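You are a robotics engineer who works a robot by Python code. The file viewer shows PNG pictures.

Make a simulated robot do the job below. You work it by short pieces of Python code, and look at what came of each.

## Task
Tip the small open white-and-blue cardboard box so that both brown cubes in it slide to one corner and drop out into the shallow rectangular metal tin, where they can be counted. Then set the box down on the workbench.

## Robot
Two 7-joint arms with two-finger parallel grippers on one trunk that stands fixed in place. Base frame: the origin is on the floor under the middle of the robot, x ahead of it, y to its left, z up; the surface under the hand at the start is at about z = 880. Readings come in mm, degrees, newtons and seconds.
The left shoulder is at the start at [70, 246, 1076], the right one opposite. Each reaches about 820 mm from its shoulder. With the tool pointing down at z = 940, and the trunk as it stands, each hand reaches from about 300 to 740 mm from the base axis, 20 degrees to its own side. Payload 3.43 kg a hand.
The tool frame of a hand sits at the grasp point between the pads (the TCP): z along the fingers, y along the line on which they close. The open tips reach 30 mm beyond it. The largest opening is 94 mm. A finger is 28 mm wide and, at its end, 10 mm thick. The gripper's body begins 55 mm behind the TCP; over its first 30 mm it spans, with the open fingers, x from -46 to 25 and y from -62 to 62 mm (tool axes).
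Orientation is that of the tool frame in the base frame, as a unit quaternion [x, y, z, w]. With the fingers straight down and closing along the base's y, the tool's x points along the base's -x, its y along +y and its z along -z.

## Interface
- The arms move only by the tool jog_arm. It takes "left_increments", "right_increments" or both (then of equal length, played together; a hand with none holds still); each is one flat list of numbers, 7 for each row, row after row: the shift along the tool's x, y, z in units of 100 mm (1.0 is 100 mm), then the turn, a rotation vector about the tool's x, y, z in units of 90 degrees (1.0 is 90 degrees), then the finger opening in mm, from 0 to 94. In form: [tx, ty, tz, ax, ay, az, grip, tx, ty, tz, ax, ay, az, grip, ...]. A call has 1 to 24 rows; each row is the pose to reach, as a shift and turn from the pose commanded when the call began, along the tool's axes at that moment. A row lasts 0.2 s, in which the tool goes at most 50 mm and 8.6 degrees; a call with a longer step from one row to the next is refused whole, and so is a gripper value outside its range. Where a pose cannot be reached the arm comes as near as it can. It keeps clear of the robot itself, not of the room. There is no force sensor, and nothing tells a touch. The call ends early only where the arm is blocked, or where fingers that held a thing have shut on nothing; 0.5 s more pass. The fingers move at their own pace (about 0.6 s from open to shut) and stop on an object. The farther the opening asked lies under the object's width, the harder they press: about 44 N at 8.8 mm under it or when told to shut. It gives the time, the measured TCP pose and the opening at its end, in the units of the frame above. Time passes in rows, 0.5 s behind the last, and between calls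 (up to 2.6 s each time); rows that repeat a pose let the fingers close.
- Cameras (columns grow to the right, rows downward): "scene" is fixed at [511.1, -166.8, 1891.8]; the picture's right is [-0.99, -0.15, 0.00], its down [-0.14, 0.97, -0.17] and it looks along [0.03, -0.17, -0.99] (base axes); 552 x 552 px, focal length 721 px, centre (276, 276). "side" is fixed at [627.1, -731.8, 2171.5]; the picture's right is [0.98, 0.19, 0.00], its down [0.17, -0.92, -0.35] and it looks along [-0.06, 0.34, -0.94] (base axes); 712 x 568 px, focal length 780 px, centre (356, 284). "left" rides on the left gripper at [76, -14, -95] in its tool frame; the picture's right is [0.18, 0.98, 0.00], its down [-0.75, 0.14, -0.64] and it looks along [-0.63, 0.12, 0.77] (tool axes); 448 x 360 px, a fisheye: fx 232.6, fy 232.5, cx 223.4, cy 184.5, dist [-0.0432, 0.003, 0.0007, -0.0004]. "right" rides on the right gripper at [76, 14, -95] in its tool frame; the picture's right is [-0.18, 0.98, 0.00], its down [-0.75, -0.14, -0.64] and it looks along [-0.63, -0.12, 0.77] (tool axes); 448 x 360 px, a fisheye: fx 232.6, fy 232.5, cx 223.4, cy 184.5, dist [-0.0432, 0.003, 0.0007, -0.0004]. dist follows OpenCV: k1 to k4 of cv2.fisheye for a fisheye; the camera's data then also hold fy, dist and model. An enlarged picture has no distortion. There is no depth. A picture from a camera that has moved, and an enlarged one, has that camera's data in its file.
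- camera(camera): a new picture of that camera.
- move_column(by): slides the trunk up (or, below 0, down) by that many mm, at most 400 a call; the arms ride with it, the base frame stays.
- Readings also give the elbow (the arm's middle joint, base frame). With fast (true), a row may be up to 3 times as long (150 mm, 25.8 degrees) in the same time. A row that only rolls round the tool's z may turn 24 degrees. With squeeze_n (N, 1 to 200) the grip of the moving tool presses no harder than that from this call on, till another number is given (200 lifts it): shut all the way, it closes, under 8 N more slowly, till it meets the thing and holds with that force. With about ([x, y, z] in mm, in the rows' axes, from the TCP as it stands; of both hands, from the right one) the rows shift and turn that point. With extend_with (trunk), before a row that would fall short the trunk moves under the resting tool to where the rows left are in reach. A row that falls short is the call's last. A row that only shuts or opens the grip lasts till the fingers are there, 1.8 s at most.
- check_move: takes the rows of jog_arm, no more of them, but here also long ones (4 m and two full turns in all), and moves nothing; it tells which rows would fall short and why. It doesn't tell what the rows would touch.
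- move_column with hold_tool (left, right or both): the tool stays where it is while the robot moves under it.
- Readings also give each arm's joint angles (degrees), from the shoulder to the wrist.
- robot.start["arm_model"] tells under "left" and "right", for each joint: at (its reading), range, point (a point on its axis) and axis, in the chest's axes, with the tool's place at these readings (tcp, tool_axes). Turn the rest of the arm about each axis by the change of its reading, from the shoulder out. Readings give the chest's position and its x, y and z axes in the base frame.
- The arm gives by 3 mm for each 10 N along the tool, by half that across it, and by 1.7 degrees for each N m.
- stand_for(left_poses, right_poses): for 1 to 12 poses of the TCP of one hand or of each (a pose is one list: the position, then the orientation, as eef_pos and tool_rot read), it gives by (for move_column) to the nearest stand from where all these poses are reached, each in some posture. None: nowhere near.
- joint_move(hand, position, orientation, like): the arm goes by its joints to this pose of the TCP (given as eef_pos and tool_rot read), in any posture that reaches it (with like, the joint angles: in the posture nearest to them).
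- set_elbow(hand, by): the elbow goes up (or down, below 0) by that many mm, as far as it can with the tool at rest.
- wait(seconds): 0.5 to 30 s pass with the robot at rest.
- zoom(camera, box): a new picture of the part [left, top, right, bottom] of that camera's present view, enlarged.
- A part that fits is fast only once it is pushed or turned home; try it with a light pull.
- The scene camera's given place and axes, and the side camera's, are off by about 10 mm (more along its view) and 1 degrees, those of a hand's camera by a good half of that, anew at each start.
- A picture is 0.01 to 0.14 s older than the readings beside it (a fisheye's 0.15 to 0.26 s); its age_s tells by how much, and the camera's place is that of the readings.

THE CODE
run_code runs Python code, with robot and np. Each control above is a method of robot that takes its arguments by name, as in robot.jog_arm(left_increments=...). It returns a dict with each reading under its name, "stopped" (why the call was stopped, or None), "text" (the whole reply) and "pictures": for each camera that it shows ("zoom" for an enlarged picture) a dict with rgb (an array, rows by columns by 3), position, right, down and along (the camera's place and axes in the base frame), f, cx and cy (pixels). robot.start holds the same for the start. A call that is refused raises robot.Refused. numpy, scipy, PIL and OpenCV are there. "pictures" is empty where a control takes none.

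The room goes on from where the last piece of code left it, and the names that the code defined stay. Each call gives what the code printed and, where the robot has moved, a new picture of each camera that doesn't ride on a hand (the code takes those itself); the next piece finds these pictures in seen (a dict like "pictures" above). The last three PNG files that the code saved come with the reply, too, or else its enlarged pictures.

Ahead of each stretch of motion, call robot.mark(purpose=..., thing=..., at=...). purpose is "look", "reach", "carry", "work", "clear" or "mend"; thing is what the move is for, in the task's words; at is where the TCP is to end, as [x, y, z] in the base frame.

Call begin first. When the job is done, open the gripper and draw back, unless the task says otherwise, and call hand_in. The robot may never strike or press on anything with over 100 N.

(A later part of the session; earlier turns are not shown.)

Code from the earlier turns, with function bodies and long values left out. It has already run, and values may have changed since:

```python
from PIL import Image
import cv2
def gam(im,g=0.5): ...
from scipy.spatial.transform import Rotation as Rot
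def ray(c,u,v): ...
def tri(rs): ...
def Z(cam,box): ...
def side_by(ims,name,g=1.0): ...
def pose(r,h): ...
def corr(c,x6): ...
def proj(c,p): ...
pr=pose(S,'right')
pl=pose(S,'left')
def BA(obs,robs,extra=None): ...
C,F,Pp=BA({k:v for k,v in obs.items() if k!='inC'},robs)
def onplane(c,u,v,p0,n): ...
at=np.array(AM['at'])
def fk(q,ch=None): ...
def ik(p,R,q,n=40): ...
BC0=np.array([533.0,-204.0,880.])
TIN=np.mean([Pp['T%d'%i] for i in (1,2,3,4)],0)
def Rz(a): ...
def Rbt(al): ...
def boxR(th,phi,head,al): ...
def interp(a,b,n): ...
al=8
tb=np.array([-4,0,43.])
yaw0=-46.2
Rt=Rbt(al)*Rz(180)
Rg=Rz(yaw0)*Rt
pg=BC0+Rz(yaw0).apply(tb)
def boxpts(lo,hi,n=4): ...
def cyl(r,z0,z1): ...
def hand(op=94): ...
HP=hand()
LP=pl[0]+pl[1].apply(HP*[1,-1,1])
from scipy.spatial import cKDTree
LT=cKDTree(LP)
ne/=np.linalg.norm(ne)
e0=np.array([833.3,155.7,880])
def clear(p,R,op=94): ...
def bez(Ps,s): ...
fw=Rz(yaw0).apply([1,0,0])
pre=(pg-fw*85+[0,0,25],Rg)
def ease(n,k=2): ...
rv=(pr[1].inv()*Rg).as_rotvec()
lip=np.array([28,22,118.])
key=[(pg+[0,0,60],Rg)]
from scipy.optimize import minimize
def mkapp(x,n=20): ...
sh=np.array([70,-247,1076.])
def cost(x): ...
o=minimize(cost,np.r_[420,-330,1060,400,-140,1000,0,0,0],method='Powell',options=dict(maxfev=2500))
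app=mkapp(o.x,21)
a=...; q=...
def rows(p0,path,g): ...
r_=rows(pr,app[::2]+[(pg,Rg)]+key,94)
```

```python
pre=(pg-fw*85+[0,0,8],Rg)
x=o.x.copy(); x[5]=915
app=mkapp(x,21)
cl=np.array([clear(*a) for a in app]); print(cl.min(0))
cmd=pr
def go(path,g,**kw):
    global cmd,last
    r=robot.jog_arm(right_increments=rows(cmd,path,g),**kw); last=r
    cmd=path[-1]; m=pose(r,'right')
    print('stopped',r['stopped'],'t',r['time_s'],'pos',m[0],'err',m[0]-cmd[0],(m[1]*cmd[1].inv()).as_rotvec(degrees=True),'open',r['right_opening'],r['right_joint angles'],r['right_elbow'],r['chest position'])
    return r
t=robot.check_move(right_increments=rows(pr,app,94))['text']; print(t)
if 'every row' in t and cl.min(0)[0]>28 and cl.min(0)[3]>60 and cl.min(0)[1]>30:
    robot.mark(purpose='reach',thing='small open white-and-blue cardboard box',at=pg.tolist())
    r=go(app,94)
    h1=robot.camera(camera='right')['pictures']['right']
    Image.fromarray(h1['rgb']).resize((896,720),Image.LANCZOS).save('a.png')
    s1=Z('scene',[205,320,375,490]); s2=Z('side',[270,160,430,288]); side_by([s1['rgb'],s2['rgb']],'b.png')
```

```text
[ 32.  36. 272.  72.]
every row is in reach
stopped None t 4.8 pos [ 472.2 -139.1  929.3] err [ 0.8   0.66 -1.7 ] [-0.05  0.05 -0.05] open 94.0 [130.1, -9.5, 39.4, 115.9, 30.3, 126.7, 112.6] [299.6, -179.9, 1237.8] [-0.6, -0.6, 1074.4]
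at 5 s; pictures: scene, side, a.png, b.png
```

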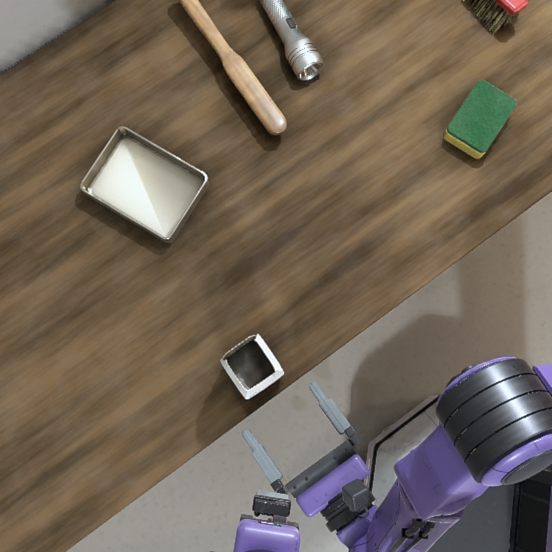

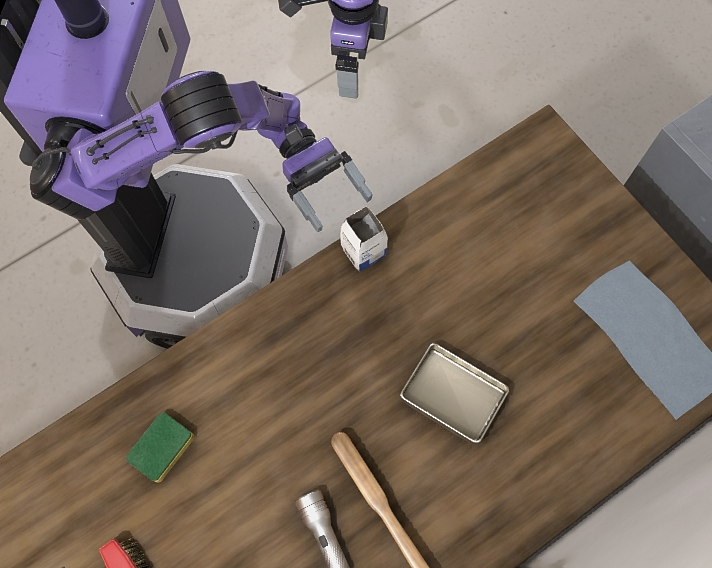

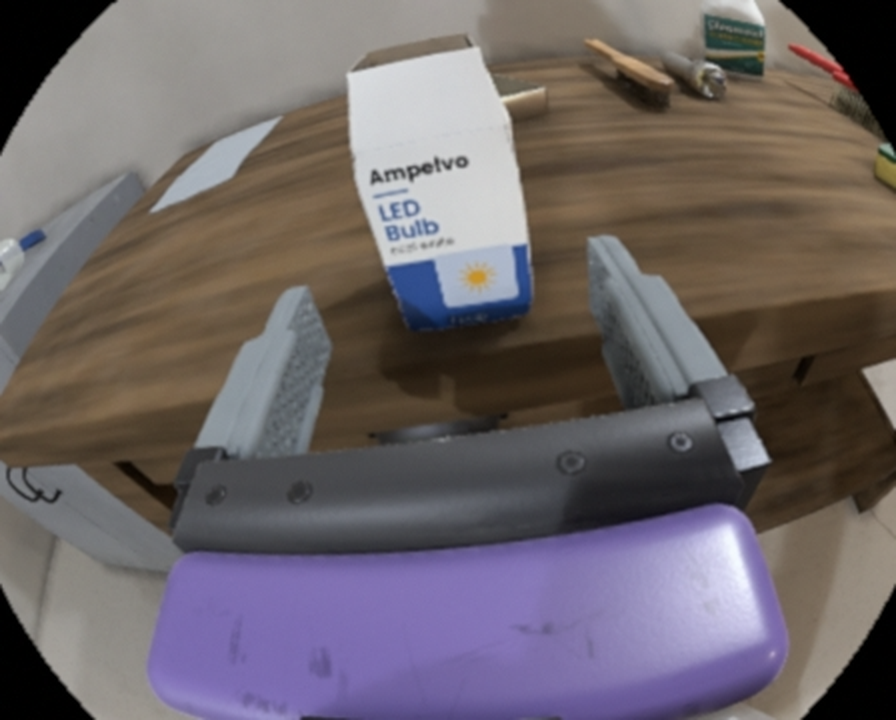

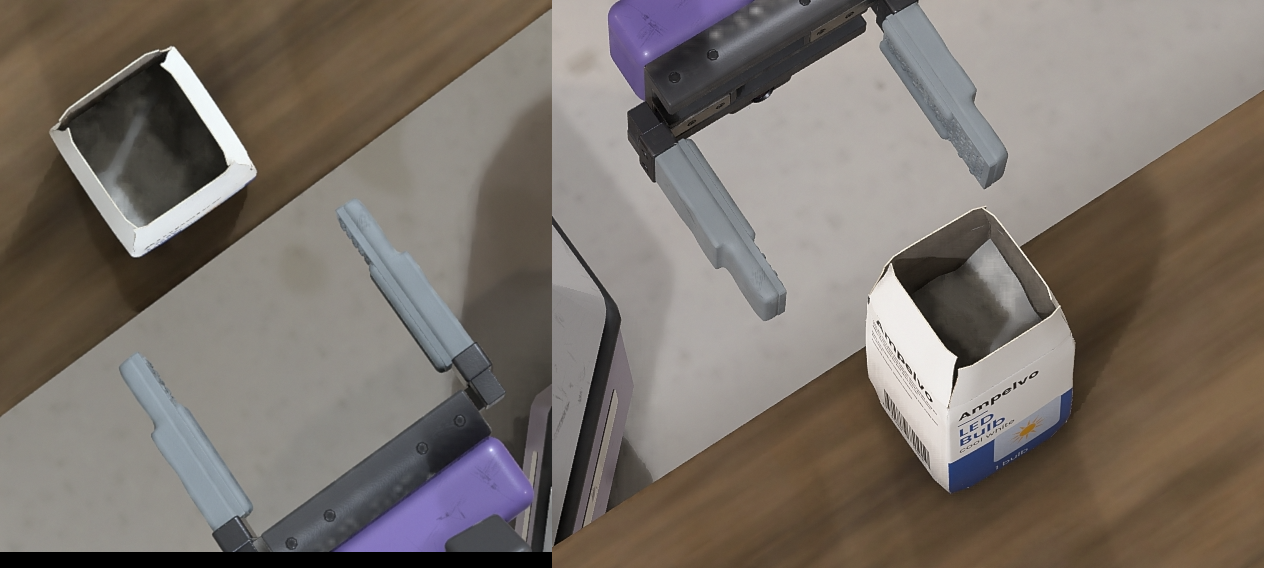

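```python
m=pose(last,'right'); c1=corr(s1,C['scene']); c2=corr(s2,C['side'])
for sy in (1,-1):
    p=m[0]+m[1].apply([12,sy*52,30]); print(proj(c1,p)[0],proj(c2,p)[0]+[552,0])
zz=m[0][2]+8
a=onplane(c1,348,203,[0,0,zz],[0,0,1]); b=onplane(c1,129,357,[0,0,zz],[0,0,1])
print('mid tips in tool',m[1].inv().apply((a+b)/2-m[0]),np.degrees(np.arctan2(*(b-a)[1::-1])))
cs=[onplane(c1,*uv,[0,0,967],[0,0,1]) for uv in ((174,44),(258,172),(134,259),(48,130))]
print(Rz(-yaw0).apply(np.array(cs)-BC0))
hz=Z('right',[140,10,300,170]); ch=corr(hz,C['right']); ch0=hz
im=cv2.resize(hz['rgb'],None,fx=2,fy=2)
for c_,col in ((ch,(255,0,0)),(ch0,(0,255,0))):
  for z in (0,87):
    for sy in (1,-1):
        u=proj(c_,BC0+Rz(yaw0).apply([-28,28*sy,z]))[0]*2; cv2.circle(im,tuple(int(v) for v in u),4,col,-1)
Image.fromarray(im).save('a.png')
```

```text
[341.49 198.03] [778.23 300.33]
[126.57 350.  ] [998.82 165.86]
mid tips in tool [11.87  0.1  26.99] 43.5773534907652
[[ 28.77 -30.04  87.  ]
 [-30.62 -28.52  87.  ]
 [-30.52  29.67  87.  ]
 [ 29.25  29.08  87.  ]]
at 5 s; pictures: a.png
```

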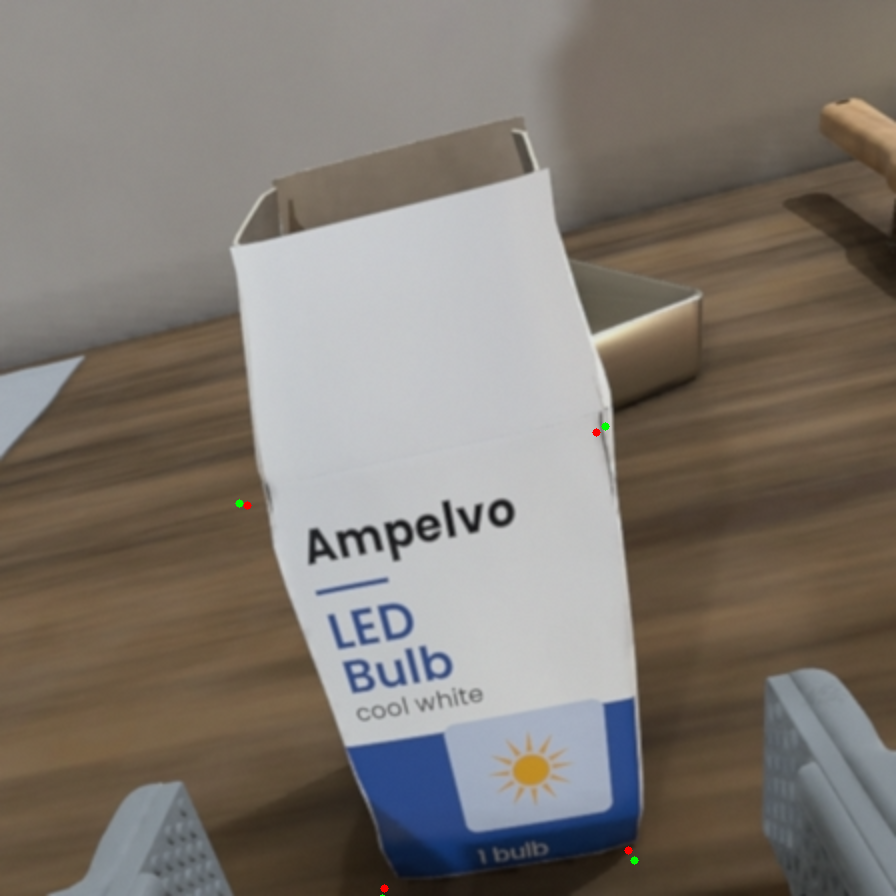

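```python
pg2=pg+Rz(yaw0).apply([1,-1.2,1.5])
path=[(pre[0]+(pg2-pre[0])*s,Rg) for s in (0.2,0.5,0.78,0.94,1.0,1.0)]
robot.mark(purpose='reach',thing='small open white-and-blue cardboard box',at=pg2.tolist())
r=go(path,[94,94,94,94,94,0],squeeze_n=12)
h1=robot.camera(camera='right')['pictures']['right']
Image.fromarray(h1['rgb']).resize((896,720),Image.LANCZOS).save('a.png')
s1=Z('scene',[195,310,335,450]); s2=Z('side',[290,170,430,282]); side_by([s1['rgb'],s2['rgb']],'b.png')
```

```text
stopped None t 8.6 pos [ 532.5 -203.6  922.2] err [ 2.44 -0.93 -2.3 ] [0.06 0.08 0.05] open 65.7 [127.7, -1.1, 29.9, 112.7, 24.7, 116.1, 115.0] [313.7, -226.0, 1229.9] [0.7, -1.6, 1075.9]
at 9 s; pictures: scene, side, a.png, b.png
```

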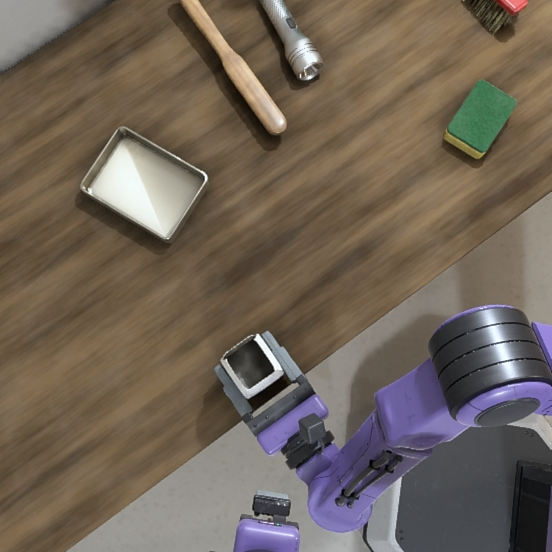

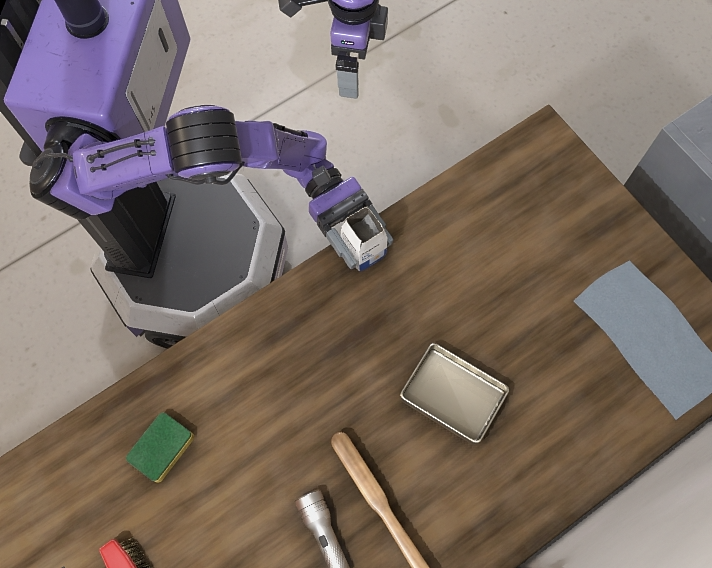

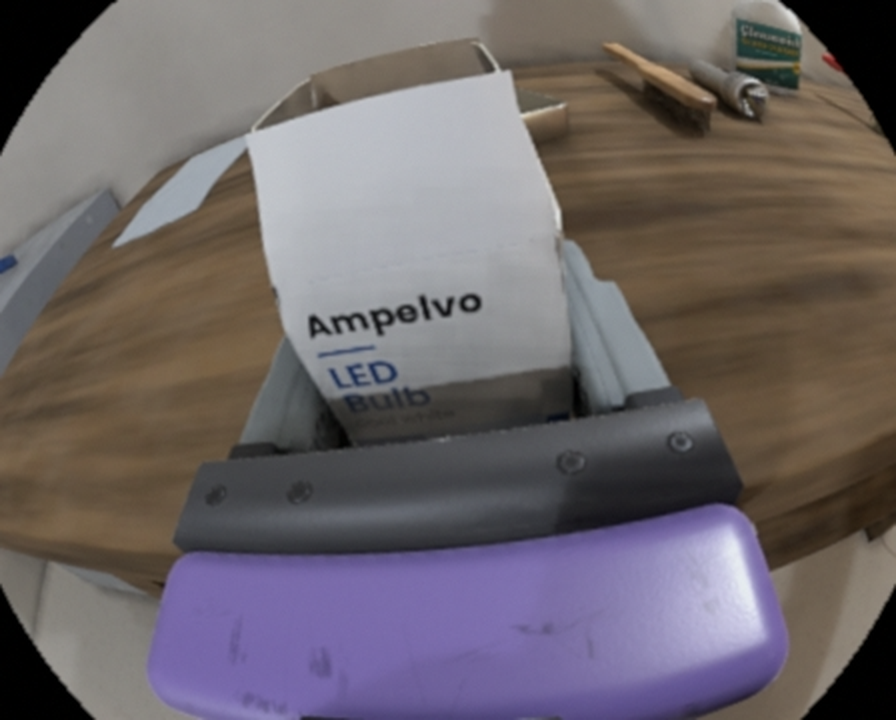

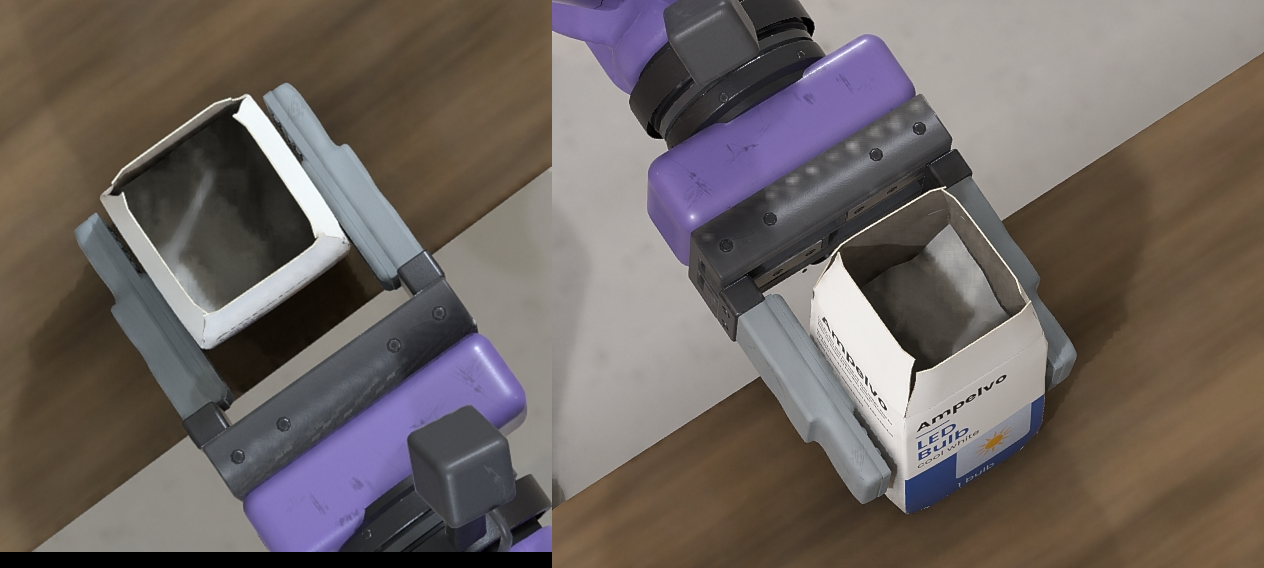

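```python
print(last['text'])
r=robot.camera(camera='right'); print(r['text'])
s1=Z('scene',[207,322,299,414]); hz=Z('right',[110,100,330,240])
side_by([cv2.resize(s1['rgb'],None,fx=1.6,fy=1.6),cv2.resize(hz['rgb'],None,fx=2,fy=2)],'b.png',0.7)
```

```text
time_s: 8.6
left_eef_pos: [489.0, -23.6, 1199.0]
left_tool_rot: [0.0, 1.0, 0.0, 0.0]
left_opening: 93.9
left_joint angles: [147.3, -7.8, 47.8, 51.2, 24.2, -124.4, 85.3]
left_elbow: [238.5, 184.3, 1305.2]
right_eef_pos: [532.5, -203.6, 922.2]
right_tool_rot: [0.695, -0.296, 0.603, 0.257]
right_opening: 65.7
right_joint angles: [127.7, -1.1, 29.9, 112.7, 24.7, 116.1, 115.0]
right_elbow: [313.7, -226.0, 1229.9]
right joints allow a turn about the tool's z of: [110.0, -90.0]
trunk travel left (down, up): [-656.0, 184.0]
chest position: [0.7, -1.6, 1075.9]
chest axes: [[1.0, 0.0, -0.0002], [0.0, 1.0, 0.0001], [0.0002, -0.0001, 1.0]]
taken
at 9 s; pictures: b.png
```

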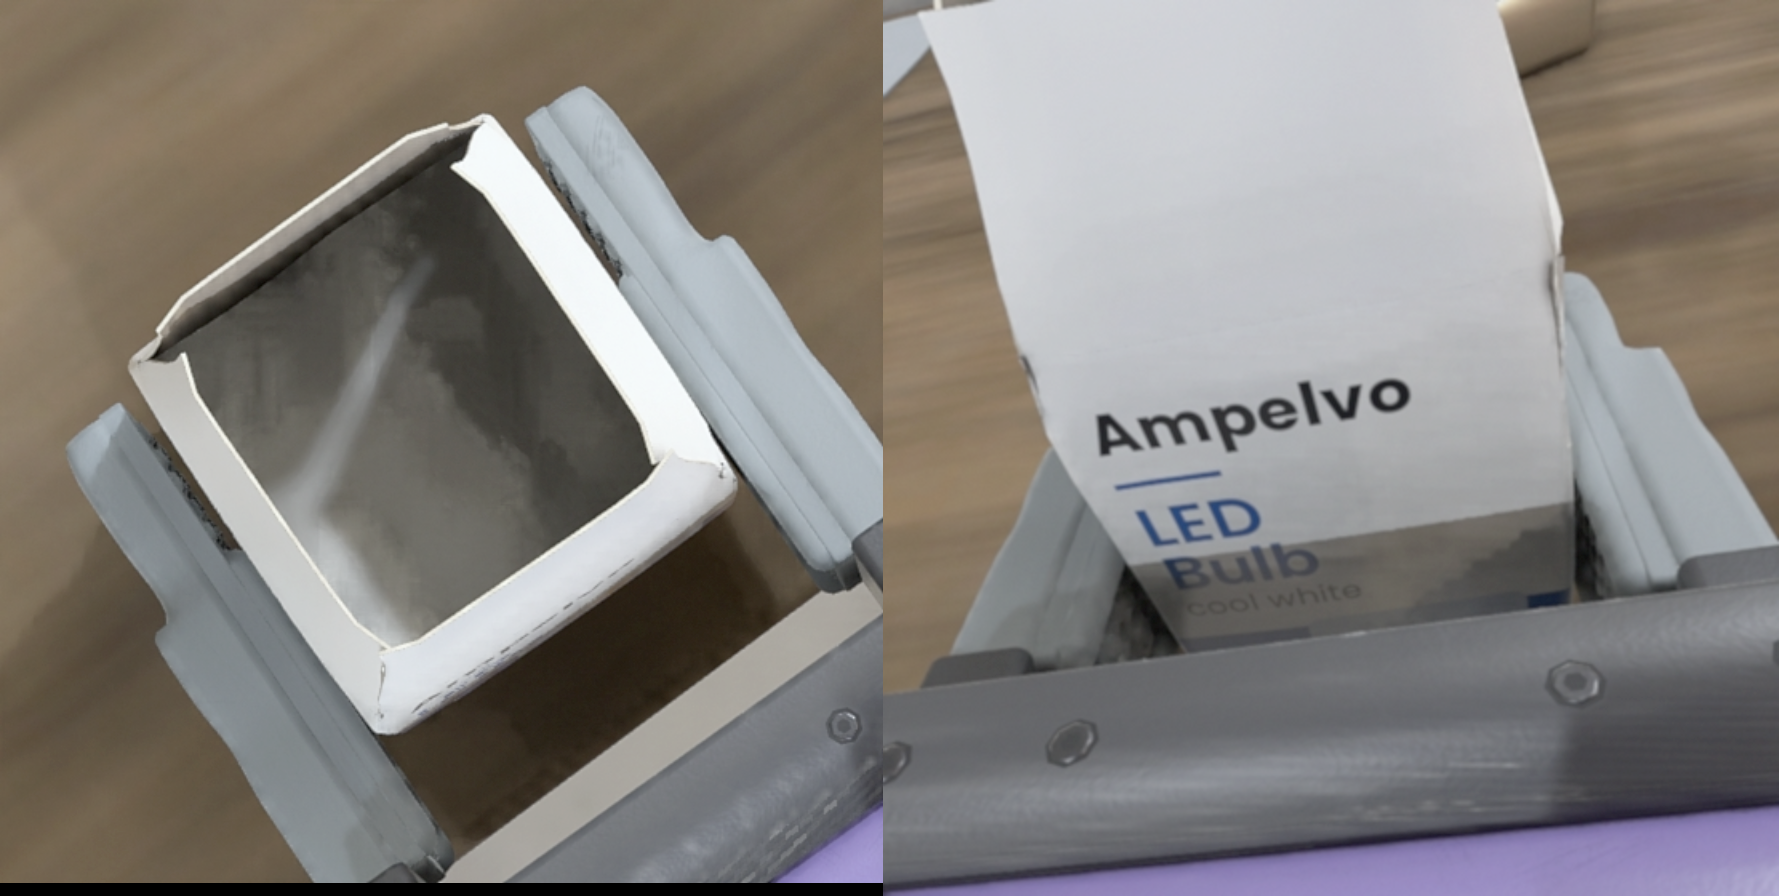

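```python
href=h1
pgm=pose(last,'right')[0]; tb=np.array([0,0,42.2]); lip=np.array([28,22,118.])
HEAD=-38
u=boxR(130,45,HEAD,al).apply([0,0,1]); u[2]=0; u/=np.linalg.norm(u); print('u',u)
def pourpose(th,head=None,dz=0):
    Rb=boxR(th,45,HEAD if head is None else head,al)
    z=np.interp(th,[60,75,90,105,120,135,150,170],[995,967,944,926,914,910,911,920])+dz
    back=np.interp(th,[120,170],[14,4])
    return (np.r_[TIN[:2],z]-u*back+Rb.apply(tb-lip),Rb*Rt)
BP=np.vstack([boxpts([-30,-30,0],[30,30,87],7),boxpts([-22,-24,118],[28,24,118],5)])
def boxclear(p,R):
    W=p+(R*Rt.inv()).apply(BP-tb); t=Rz(21.6).apply(W-np.r_[TIN[:2],0])
    d=np.abs(np.max(np.abs(t[:,:2])-[74,54],axis=1))
    return round(np.hypot(d,np.maximum(W[:,2]-905,0)).min()),round(W[:,2].min())
end=pourpose(80); carry=[]
for s in ease(18,3):
    k=np.clip((s-0.2)/0.8,0,1); k2=np.clip((s-0.1)/0.9,0,1)
    th=80*k**1.25
    carry.append((bez([cmd[0],cmd[0]+[0,0,95],end[0]+[-60,75,12],end[0]],s),boxR(th,45,yaw0+(HEAD-yaw0)*k2,al)*Rt))
ths=[84,90,96,101,105,108,111,114,116.5,119,121.5,124,126.5,129,131.5,134,136,138,140]
pour=[pourpose(t) for t in ths]; more=[pourpose(t) for t in (150,160,170)]
q=np.array(last['right_joint angles']); a=cmd
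for p,R in carry+pour+more:
    q,e=ik(p,R,q); print(p.round(),q.round(),round(e,3),clear(p,R,66)[1:],boxclear(p,R),round(np.linalg.norm(p-a[0])),round(np.degrees((a[1].inv()*R).magnitude()),1)); a=(p,R)
print(robot.check_move(right_increments=rows(cmd,carry[1::2]+pour[::2]+more,0))['text'])
```

```text
u [-0.01  1.    0.  ]
[ 530. -203.  929.] [129.  -1.  31. 113.  25. 116. 114.] 0.0 [ 30. 186. 131.] (154, 887) 5 0.0
[ 531. -204.  938.] [130.  -0.  31. 114.  26. 116. 114.] 0.0 [ 39. 185. 123.] (153, 896) 9 0.0
[ 532. -209.  949.] [132.   1.  31. 115.  26. 115. 113.] 0.0 [ 45. 182. 114.] (150, 907) 13 0.0
[ 537. -220.  963.] [135.   3.  30. 116.  25. 113. 112.] 0.0 [ 48. 173. 107.] (143, 920) 18 0.6
[ 542. -236.  973.] [137.   7.  29. 117.  25. 110. 111.] 0.0 [ 54. 161. 102.] (134, 930) 20 1.7
[ 550. -255.  981.] [139.  12.  28. 118.  26. 104. 106.] 0.0 [ 64. 146. 104.] (125, 934) 22 4.6
[ 559. -278.  987.] [142.  17.  26. 119.  27.  98. 101.] 0.0 [ 74. 128.  96.] (114, 937) 25 5.5
[ 569. -303.  991.] [144.  23.  24. 118.  29.  91.  94.] 0.0 [ 76. 108.  86.] (102, 938) 27 6.2
[ 580. -329.  993.] [146.  28.  22. 116.  32.  84.  85.] 0.0 [74. 88. 93.] (88, 937) 29 6.8
[ 591. -357.  994.] [147.  32.  20. 113.  37.  76.  75.] 0.0 [ 70.  71. 110.] (74, 936) 30 7.4
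[ 604. -385.  993.] [148.  35.  18. 108.  42.  69.  64.] 0.0 [ 65.  57. 135.] (59, 934) 31 8.0
[ 617. -412.  992.] [147.  37.  17. 103.  49.  63.  50.] 0.0 [ 61.  43. 164.] (45, 932) 30 8.7
[ 630. -439.  990.] [146.  38.  15.  97.  57.  57.  34.] 0.0 [ 56.  33. 194.] (32, 931) 30 9.5
[ 643. -463.  988.] [144.  39.  15.  90.  65.  53.  17.] 0.0 [ 51.  26. 224.] (28, 930) 28 10.4
[ 656. -485.  985.] [141.  39.  15.  83.  72.  50.  -2.] 0.0 [ 48.  23. 251.] (38, 930) 26 11.2
[ 665. -500.  983.] [138.  40.  16.  79.  77.  49. -16.] 0.0 [ 46.  25. 270.] (41, 930) 17 8.9
[ 671. -508.  982.] [136.  40.  17.  76.  79.  48. -24.] 0.0 [ 45.  24. 280.] (40, 931) 11 6.1
[ 674. -512.  981.] [136.  40.  17.  74.  80.  48. -28.] 0.0 [ 44.  24. 284.] (39, 932) 5 3.1
[ 680. -514.  980.] [134.  39.  18.  72.  81.  47. -35.] 0.0 [ 45.  25. 287.] (36, 934) 6 5.7
[ 688. -516.  979.] [132.  38.  18.  70.  81.  46. -43.] 0.0 [ 42.  27. 289.] (32, 937) 9 8.4
[ 696. -515.  980.] [131.  37.  18.  69.  81.  45. -49.] 0.0 [ 42.  29. 289.] (30, 933) 8 8.2
[ 702. -514.  980.] [130.  36.  17.  68.  80.  44. -53.] 0.0 [ 42.  31. 286.] (26, 929) 6 6.6
[ 707. -511.  980.] [130.  35.  16.  68.  78.  42. -54.] 0.0 [ 42.  32. 282.] (24, 925) 5 5.1
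[ 710. -509.  981.] [130.  34.  16.  68.  76.  41. -55.] 0.0 [ 43.  33. 279.] (23, 922) 4 3.7
[ 712. -507.  981.] [130.  33.  15.  69.  74.  41. -55.] 0.0 [ 44.  34. 276.] (23, 920) 4 3.6
[ 715. -504.  982.] [130.  32.  14.  69.  72.  40. -54.] 0.0 [ 45.  34. 274.] (22, 918) 4 3.6
[ 716. -501.  982.] [130.  31.  13.  70.  70.  39. -53.] 0.0 [ 46.  34. 271.] (22, 916) 3 2.9
[ 718. -499.  982.] [130.  30.  12.  70.  68.  39. -52.] 0.0 [ 47.  35. 267.] (21, 914) 3 2.9
[ 719. -496.  983.] [130.  29.  11.  71.  65.  38. -51.] 0.0 [ 49.  35. 263.] (22, 912) 3 2.8
[ 720. -492.  985.] [130.  28.  10.  72.  62.  38. -49.] 0.0 [ 51.  36. 259.] (23, 912) 4 2.8
[ 721. -489.  986.] [130.  27.   9.  73.  59.  38. -47.] 0.0 [ 53.  36. 256.] (24, 911) 4 2.7
[ 722. -485.  987.] [130.  26.   8.  74.  56.  39. -46.] 0.0 [ 56.  37. 253.] (25, 911) 4 2.7
[ 722. -481.  988.] [131.  24.   7.  74.  53.  39. -44.] 0.0 [ 58.  38. 249.] (26, 910) 4 2.7
[ 723. -477.  988.] [131.  23.   7.  75.  50.  40. -42.] 0.0 [ 60.  35. 244.] (28, 909) 4 2.7
[ 723. -474.  989.] [131.  23.   6.  76.  47.  41. -41.] 0.0 [ 57.  32. 241.] (29, 909) 3 2.1
[ 723. -471.  990.] [131.  22.   6.  77.  45.  42. -40.] 0.0 [ 54.  29. 239.] (30, 909) 3 2.1
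[ 723. -468.  991.] [131.  21.   5.  77.  43.  43. -39.] 0.0 [ 52.  27. 236.] (32, 909) 3 2.1
[ 723. -452.  994.] [130.  16.   2.  80.  33.  49. -35.] 0.0 [ 39.  15. 223.] (31, 910) 17 10.2
[ 721. -435.  999.] [128.  10.  -1.  82.  27.  56. -34.] 0.0 [ 30.   7. 214.] (28, 915) 17 10.1
[ 719. -419. 1001.] [126.   4.  -5.  83.  23.  64. -36.] 0.0 [ 21.   0. 214.] (25, 920) 16 10.0
every row is in reach
at 9 s; pictures: scene, side
```

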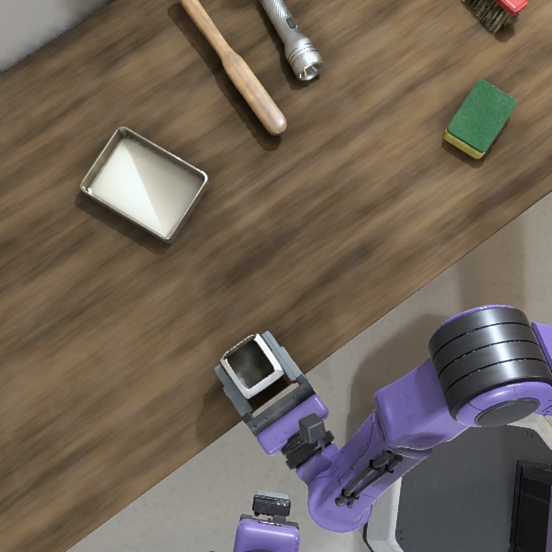

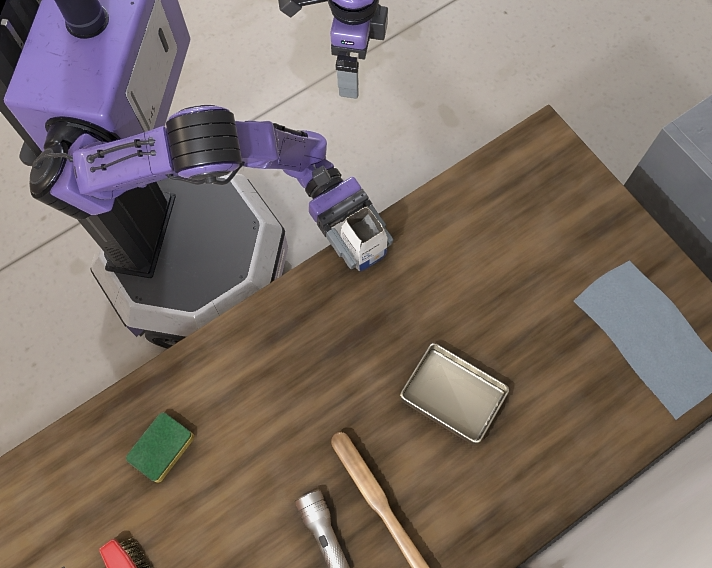

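```python
end=pourpose(72); carry=[]
for s in ease(20,3):
    k=np.clip((s-0.2)/0.8,0,1); k2=np.clip((s-0.1)/0.9,0,1)
    carry.append((bez([cmd[0],cmd[0]+[0,0,95],end[0]+[-60,75,15],end[0]],s),boxR(72*k**1.15,45,yaw0+(HEAD-yaw0)*k2,al)*Rt))
def steps(path,a=None):
    a=a or cmd; o=[]
    for p,R in path: o.append((np.linalg.norm(p-a[0]),np.degrees((a[1].inv()*R).magnitude()))); a=(p,R)
    return np.array(o)
print(steps(carry).max(0),np.array([clear(*a,66) for a in carry]).min(0),np.array([boxclear(*a) for a in carry]).min(0))
t=robot.check_move(right_increments=rows(cmd,carry,0))['text']; print(t)
if 'every row' in t and steps(carry).max(0)[1]<8.5:
    robot.mark(purpose='carry',thing='small open white-and-blue cardboard box',at=end[0].tolist())
    r=go(carry,0)
    h1=robot.camera(camera='right')['pictures']['right']
    side_by([cv2.resize(i['rgb'],None,fx=1.6,fy=1.6) for i in (href,h1)],'a.png')
    s1=Z('scene',[55,70,255,270]); s2=Z('side',[350,320,550,480]); side_by([s1['rgb'],s2['rgb']],'b.png')
```

```text
[26.11  8.24] [ 0. 30. 25. 84.] [ 30 886]
every row is in reach
stopped None t 13.0 pos [ 665.1 -506.   981. ] err [ 0.59 -0.05 -1.8 ] [ 0.32  0.02 -0.05] open 65.7 [137.8, 41.4, 17.2, 78.1, 75.8, 48.9, -14.5] [242.0, -430.4, 1223.6] [0.7, -1.8, 1075.9]
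at 13 s; pictures: scene, side, a.png, b.png
```

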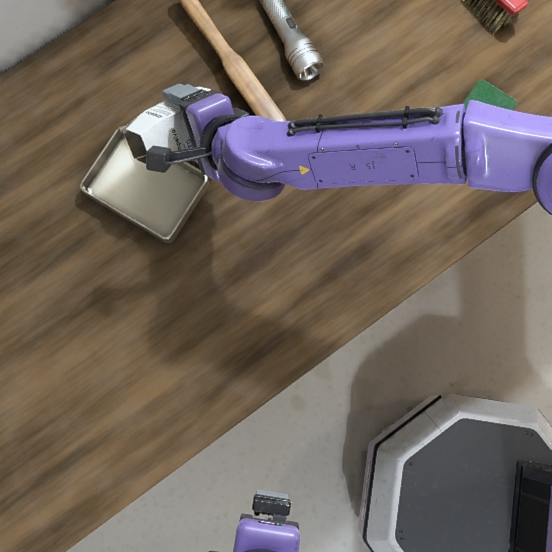

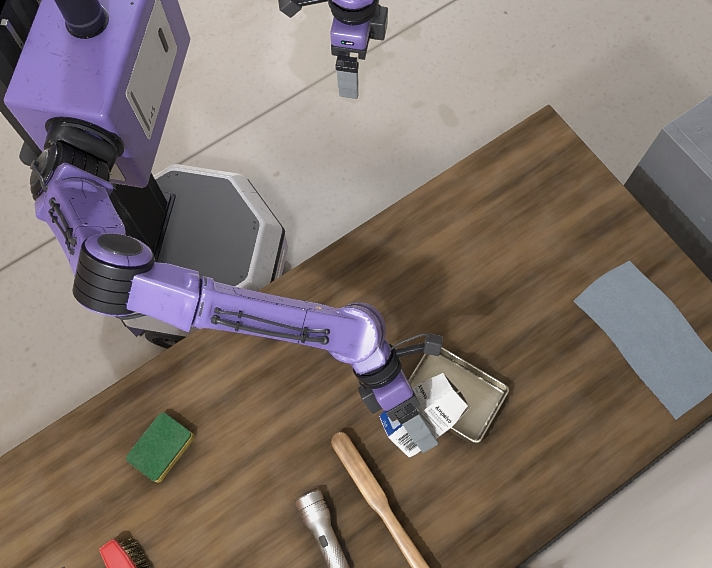

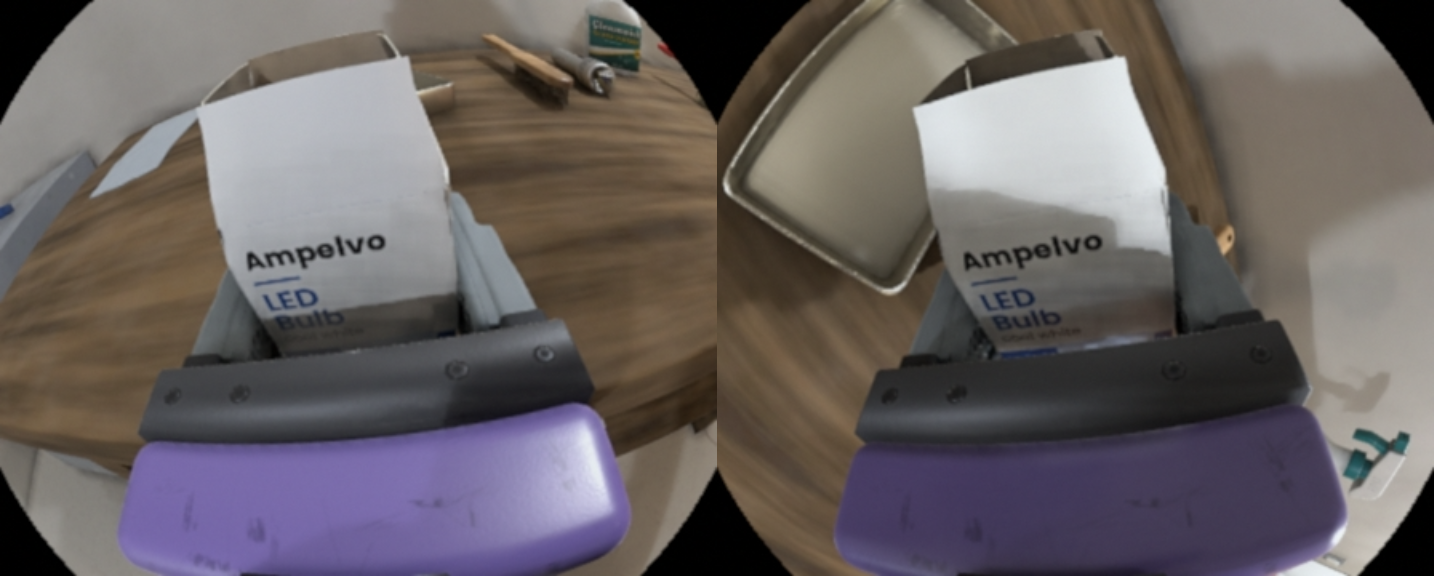

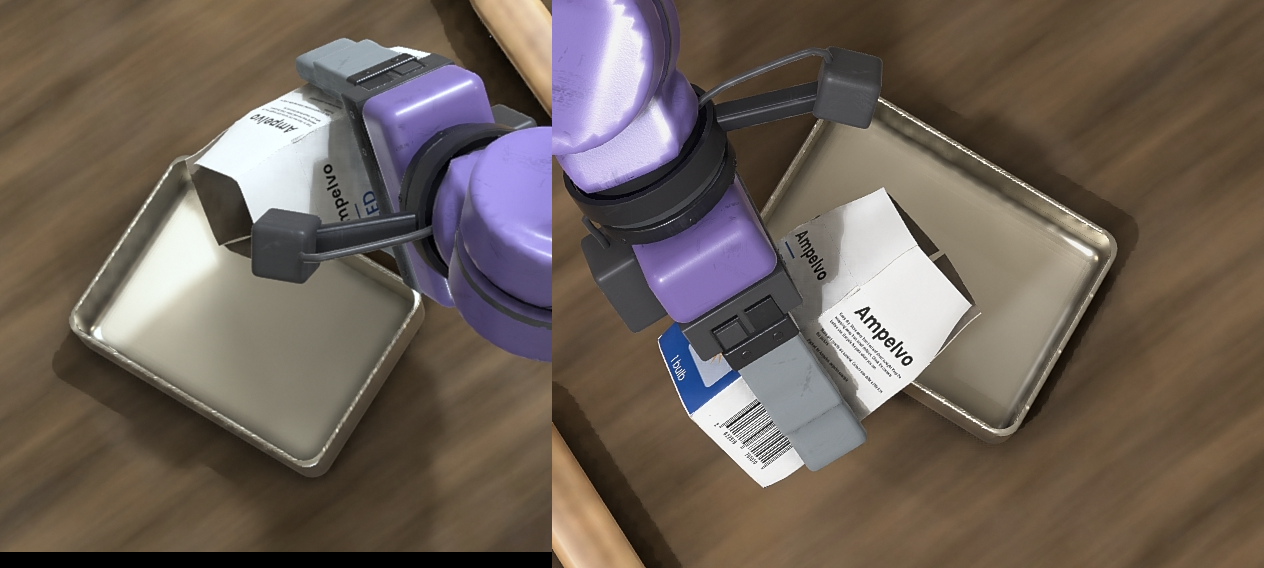

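```python
m=pose(last,'right'); lw=m[0]+(m[1]*Rt.inv()).apply(lip-tb); pl_=proj(corr(s1,C['scene']),lw)[0]; print(lw,pl_)
ths=[75,80,85,90,95,99.5,103.5,107,110,113,115.5,118,120.5,123,125.5,128,130.5,133,135.5,138,140]
pour=[pourpose(t,dz=1.5) for t in ths]; print(steps(pour).max(0))
t=robot.check_move(right_increments=rows(cmd,pour,0))['text']; print(t)
if 'every row' in t and np.linalg.norm(pl_-[220,245])<15:
    robot.mark(purpose='work',thing='tip the cardboard box so the brown cubes drop into the metal tin',at=pour[-1][0].tolist())
    r=go(pour,0)
    h1=robot.camera(camera='right')['pictures']['right']; l1=Z('left',[5,105,95,195])
    side_by([cv2.resize(i['rgb'],None,fx=1.6,fy=1.6) for i in (h1,l1)],'a.png')
    s1=Z('scene',[55,70,255,270]); s2=Z('side',[350,320,550,480]); side_by([s1['rgb'],s2['rgb']],'b.png')
```

```text
[ 726.69 -450.13  971.09] [224.73 238.95]
[7.36 7.13]
every row is in reach
stopped None t 17.6 pos [ 724.1 -467.   991.9] err [ 0.88  0.95 -0.73] [ 0.16 -0.1  -0.03] open 65.7 [130.6, 21.1, 5.3, 77.3, 42.5, 43.0, -39.0] [296.3, -348.6, 1226.3] [0.7, -1.8, 1075.4]
at 18 s; pictures: scene, side, a.png, b.png
```

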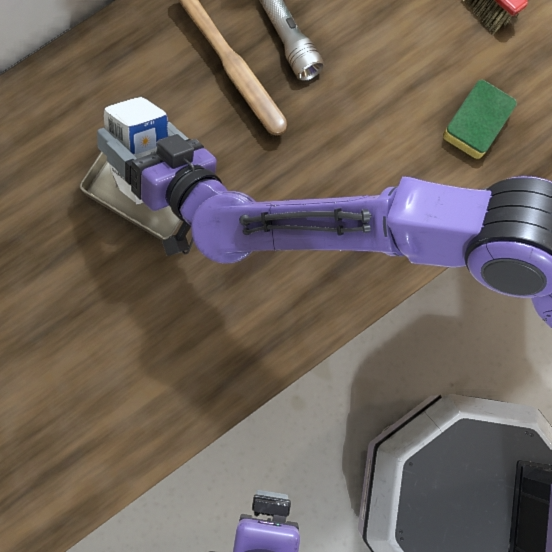

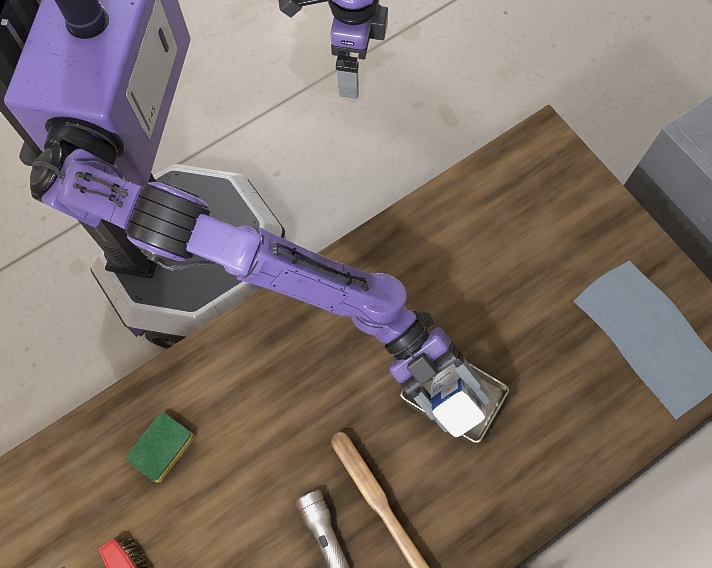

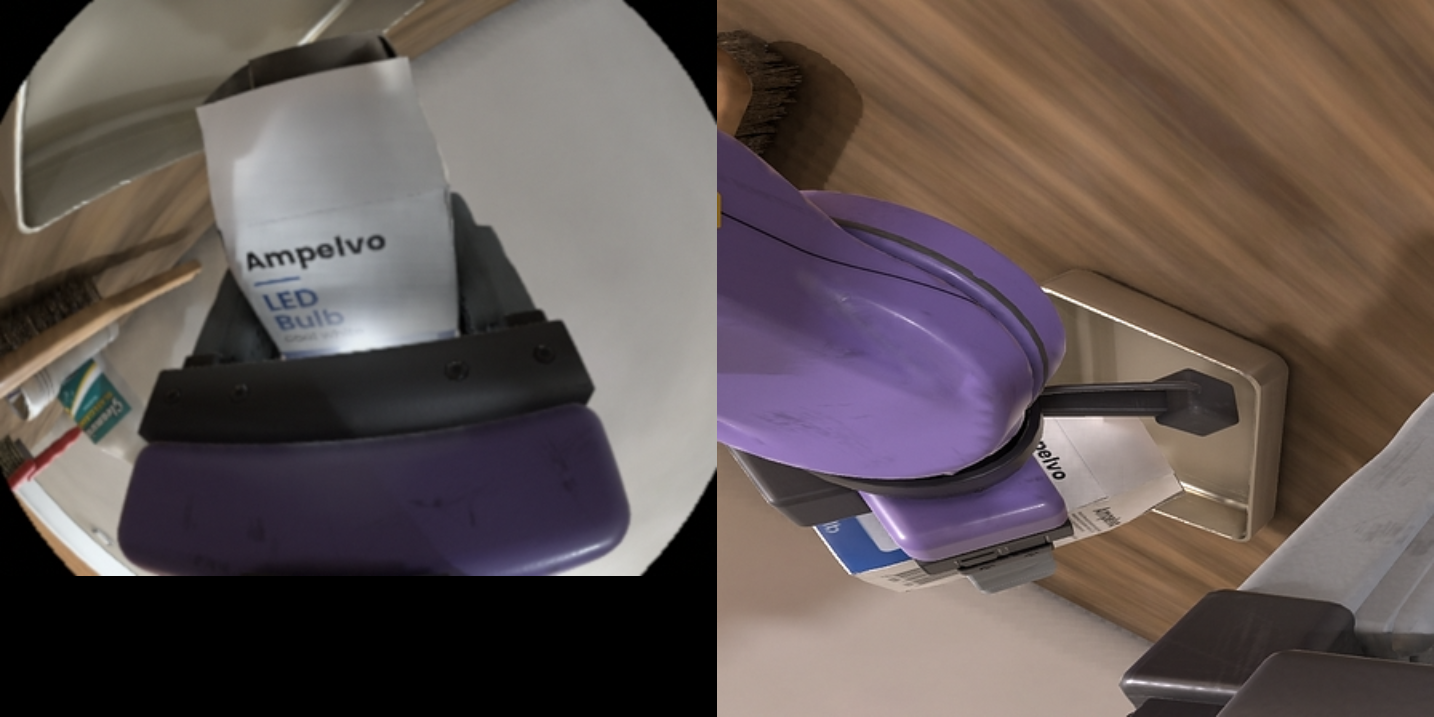

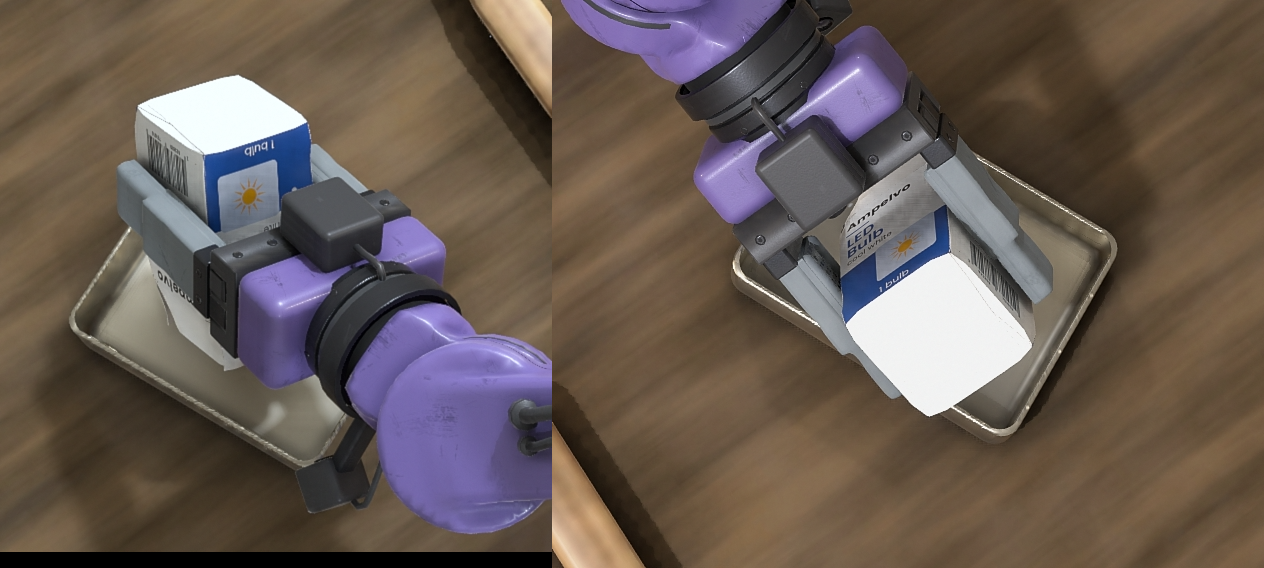

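```python
def fishproj(c,W):
    q=W-c['position']; X=q@c['right'];Y=q@c['down'];Zz=q@c['along']; rr=np.hypot(X,Y); th=np.arctan2(rr,Zz); k=c['dist']
    td=th*(1+k[0]*th**2+k[1]*th**4+k[2]*th**6+k[3]*th**8)
    return np.stack([c['cx']+c['f']*td*X/rr,c['cy']+c['fy']*td*Y/rr],-1)
def ortho(c,z=883):
    xs,ys=np.meshgrid(np.linspace(-90,90,450),np.linspace(70,-70,350))
    W=Rz(-21.6).apply(np.c_[xs.ravel(),ys.ravel(),np.zeros(xs.size)])+np.r_[TIN[:2],z]
    uv=(fishproj(c,W) if 'dist' in c else proj(c,W)[0]).reshape(350,450,2).astype(np.float32)
    return cv2.remap(c['rgb'],uv[...,0],uv[...,1],cv2.INTER_LINEAR)
def look():
    global h1,l1,s1,s2
    h1=robot.camera(camera='right')['pictures']['right']; l1=Z('left',[5,105,95,195]); s1=Z('scene',[55,70,255,270]); s2=Z('side',[350,320,550,480])
    side_by([cv2.resize(i['rgb'],None,fx=1.6,fy=1.6) for i in (h1,l1)],'a.png',0.8)
    side_by([s1['rgb'],s2['rgb']],'b.png')
    side_by([ortho(corr(c,C[n])) for c,n in ((h1,'right'),(l1,'left'),(s1,'scene'))],'c.png',0.8)
side_by([ortho(corr(c,C[n])) for c,n in ((h1,'right'),(l1,'left'),(s1,'scene'))],'c.png',0.8)
hz=Z('right',[100,0,280,110]); side_by([cv2.resize(hz['rgb'],None,fx=2,fy=2)],'d.png',0.6)
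```

```text
at 18 s; pictures: c.png, d.png
```

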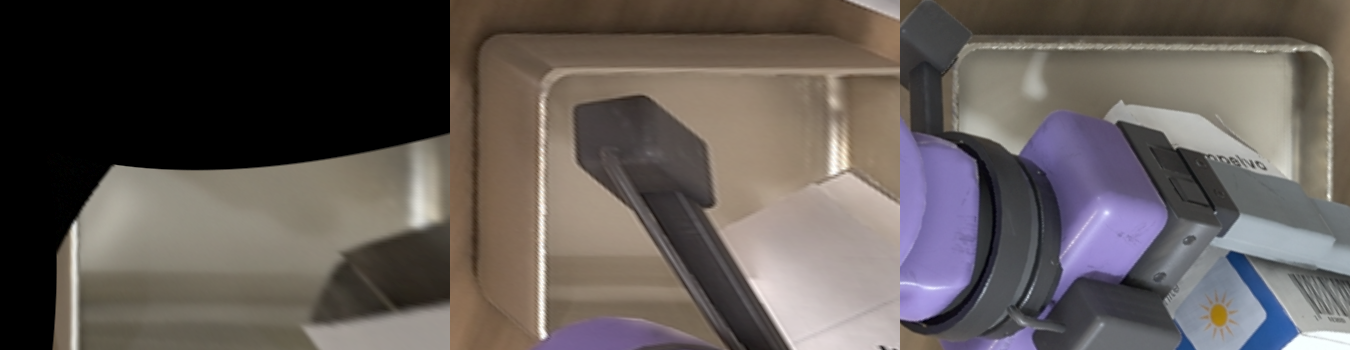

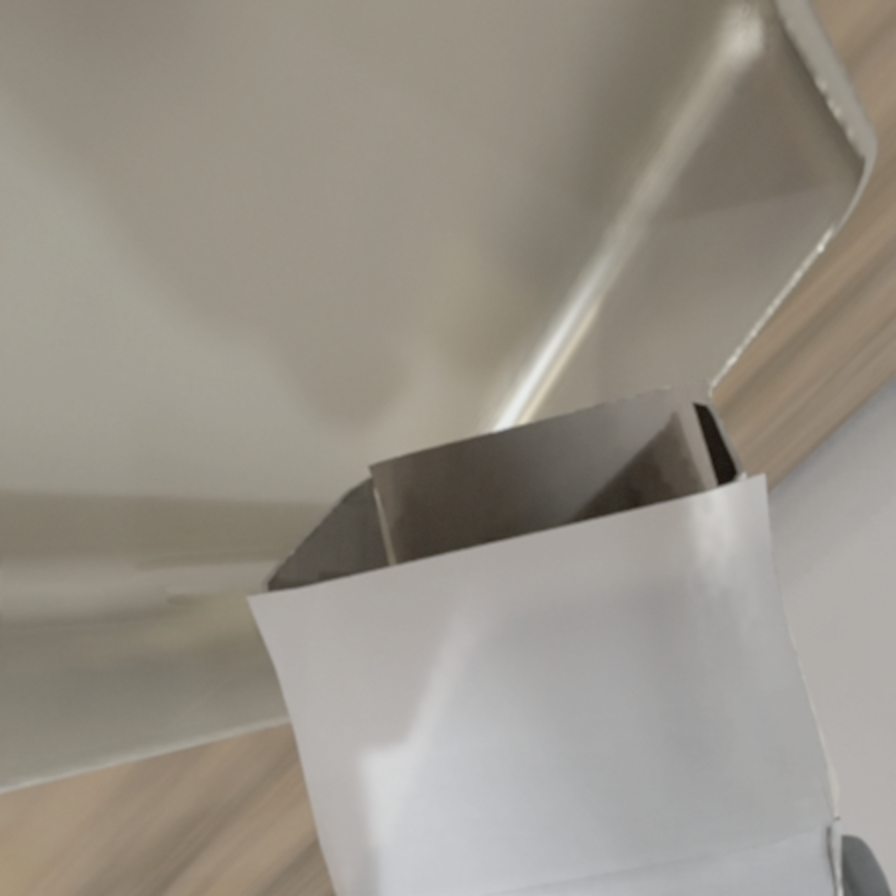

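```python
pc,e=tri([ray(corr(s1,C['scene']),287,245),ray(corr(s2,C['side']),850-552,88)]); camc=m[1].inv().apply(pc-m[0]); print(camc,e)
m2=pose(last,'right'); print(proj(corr(s1,C['scene']),m2[0]+m2[1].apply(camc))[0],proj(corr(l1,C['left']),m2[0]+m2[1].apply(camc))[0]*1.6+[717,0])
def tinclear(W):
    t=Rz(21.6).apply(W-np.r_[TIN[:2],0]); t=np.atleast_2d(t); a=np.abs(t[:,:2])-[74,54]
    d=np.where(a.max(1)>0,np.linalg.norm(np.maximum(a,0),axis=1),-a.max(1)); return np.hypot(d,np.maximum(t[:,2]-905,0)).min()
for head in (-38,-50,-60):
  for th in (140,150,160,170,178):
    p,R=pourpose(th,head,dz=1.5); c=p+R.apply(camc); print(head,th,c.round(),round(tinclear(c)),clear(p,R,66),boxclear(p,R),(p+R.apply([0,0,-190])).round())
```

```text
[  83.9    14.16 -110.27] [0.01953414200752509, 0.019534142007583976]
[331.09 471.52] [1186.14  405.85]
-38 140 [ 656. -348.  968.] 67 [ 67.  54.  29. 236.] (33, 911) [ 583. -358. 1058.]
-38 150 [ 652. -341.  950.] 55 [ 42.  41.  16. 223.] (32, 912) [ 577. -338. 1039.]
-38 160 [ 649. -336.  935.] 47 [ 22.  32.   8. 214.] (29, 917) [ 572. -319. 1021.]
-38 170 [ 648. -333.  919.] 41 [ 10.  22.   0. 213.] (26, 921) [ 569. -302.  999.]
-38 178 [ 649. -334.  903.] 37 [  0.   7.   0. 221.] (19, 921) [ 569. -292.  977.]
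-50 140 [ 678. -336.  968.] 67 [ 55.  54.  29. 227.] (32, 911) [ 604. -330. 1058.]
-50 150 [ 675. -328.  950.] 55 [ 34.  41.  16. 213.] (35, 912) [ 602. -309. 1039.]
-50 160 [ 673. -322.  935.] 47 [ 23.  32.   7. 202.] (30, 917) [ 601. -290. 1021.]
-50 170 [ 672. -319.  919.] 42 [ 16.  22.   0. 200.] (26, 921) [ 601. -273.  999.]
-50 178 [ 673. -320.  903.] 39 [  6.   7.   0. 210.] (19, 921) [ 603. -263.  977.]
-60 140 [ 698. -329.  968.] 72 [ 57.  54.  29. 230.] (32, 911) [ 626. -311. 1058.]
-60 150 [ 696. -321.  950.] 62 [ 37.  41.  18. 213.] (37, 912) [ 627. -290. 1039.]
-60 160 [ 694. -315.  935.] 56 [ 24.  32.  12. 201.] (31, 917) [ 629. -270. 1021.]
-60 170 [ 694. -311.  919.] 52 [ 14.  22.   9. 200.] (26, 921) [ 632. -254.  999.]
-60 178 [ 694. -313.  903.] 49 [  9.   7.   6. 212.] (19, 921) [ 636. -244.  977.]
at 18 s; pictures: none, as the robot has not moved
```

```python
pour2=[pourpose(t,dz=1.5) for t in (142,145,148,151,154,157,160,163,166,168)]
t=robot.check_move(right_increments=rows(cmd,pour2,0))['text']; print(t)
if 'every row' in t:
    robot.mark(purpose='work',thing='tip the cardboard box so the brown cubes drop into the metal tin',at=pour2[-1][0].tolist())
    r=go(pour2,0); look()
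```

```text
every row is in reach
stopped None t 20.0 pos [ 721.7 -423.2 1002.3] err [ 2.4  -0.82  0.21] [ 0.22 -0.19 -0.04] open 65.7 [126.5, 5.9, -3.5, 82.1, 23.5, 62.4, -35.5] [319.1, -278.7, 1223.0] [0.8, -1.6, 1075.4]
at 20 s; pictures: scene, side, a.png, b.png, c.png
```

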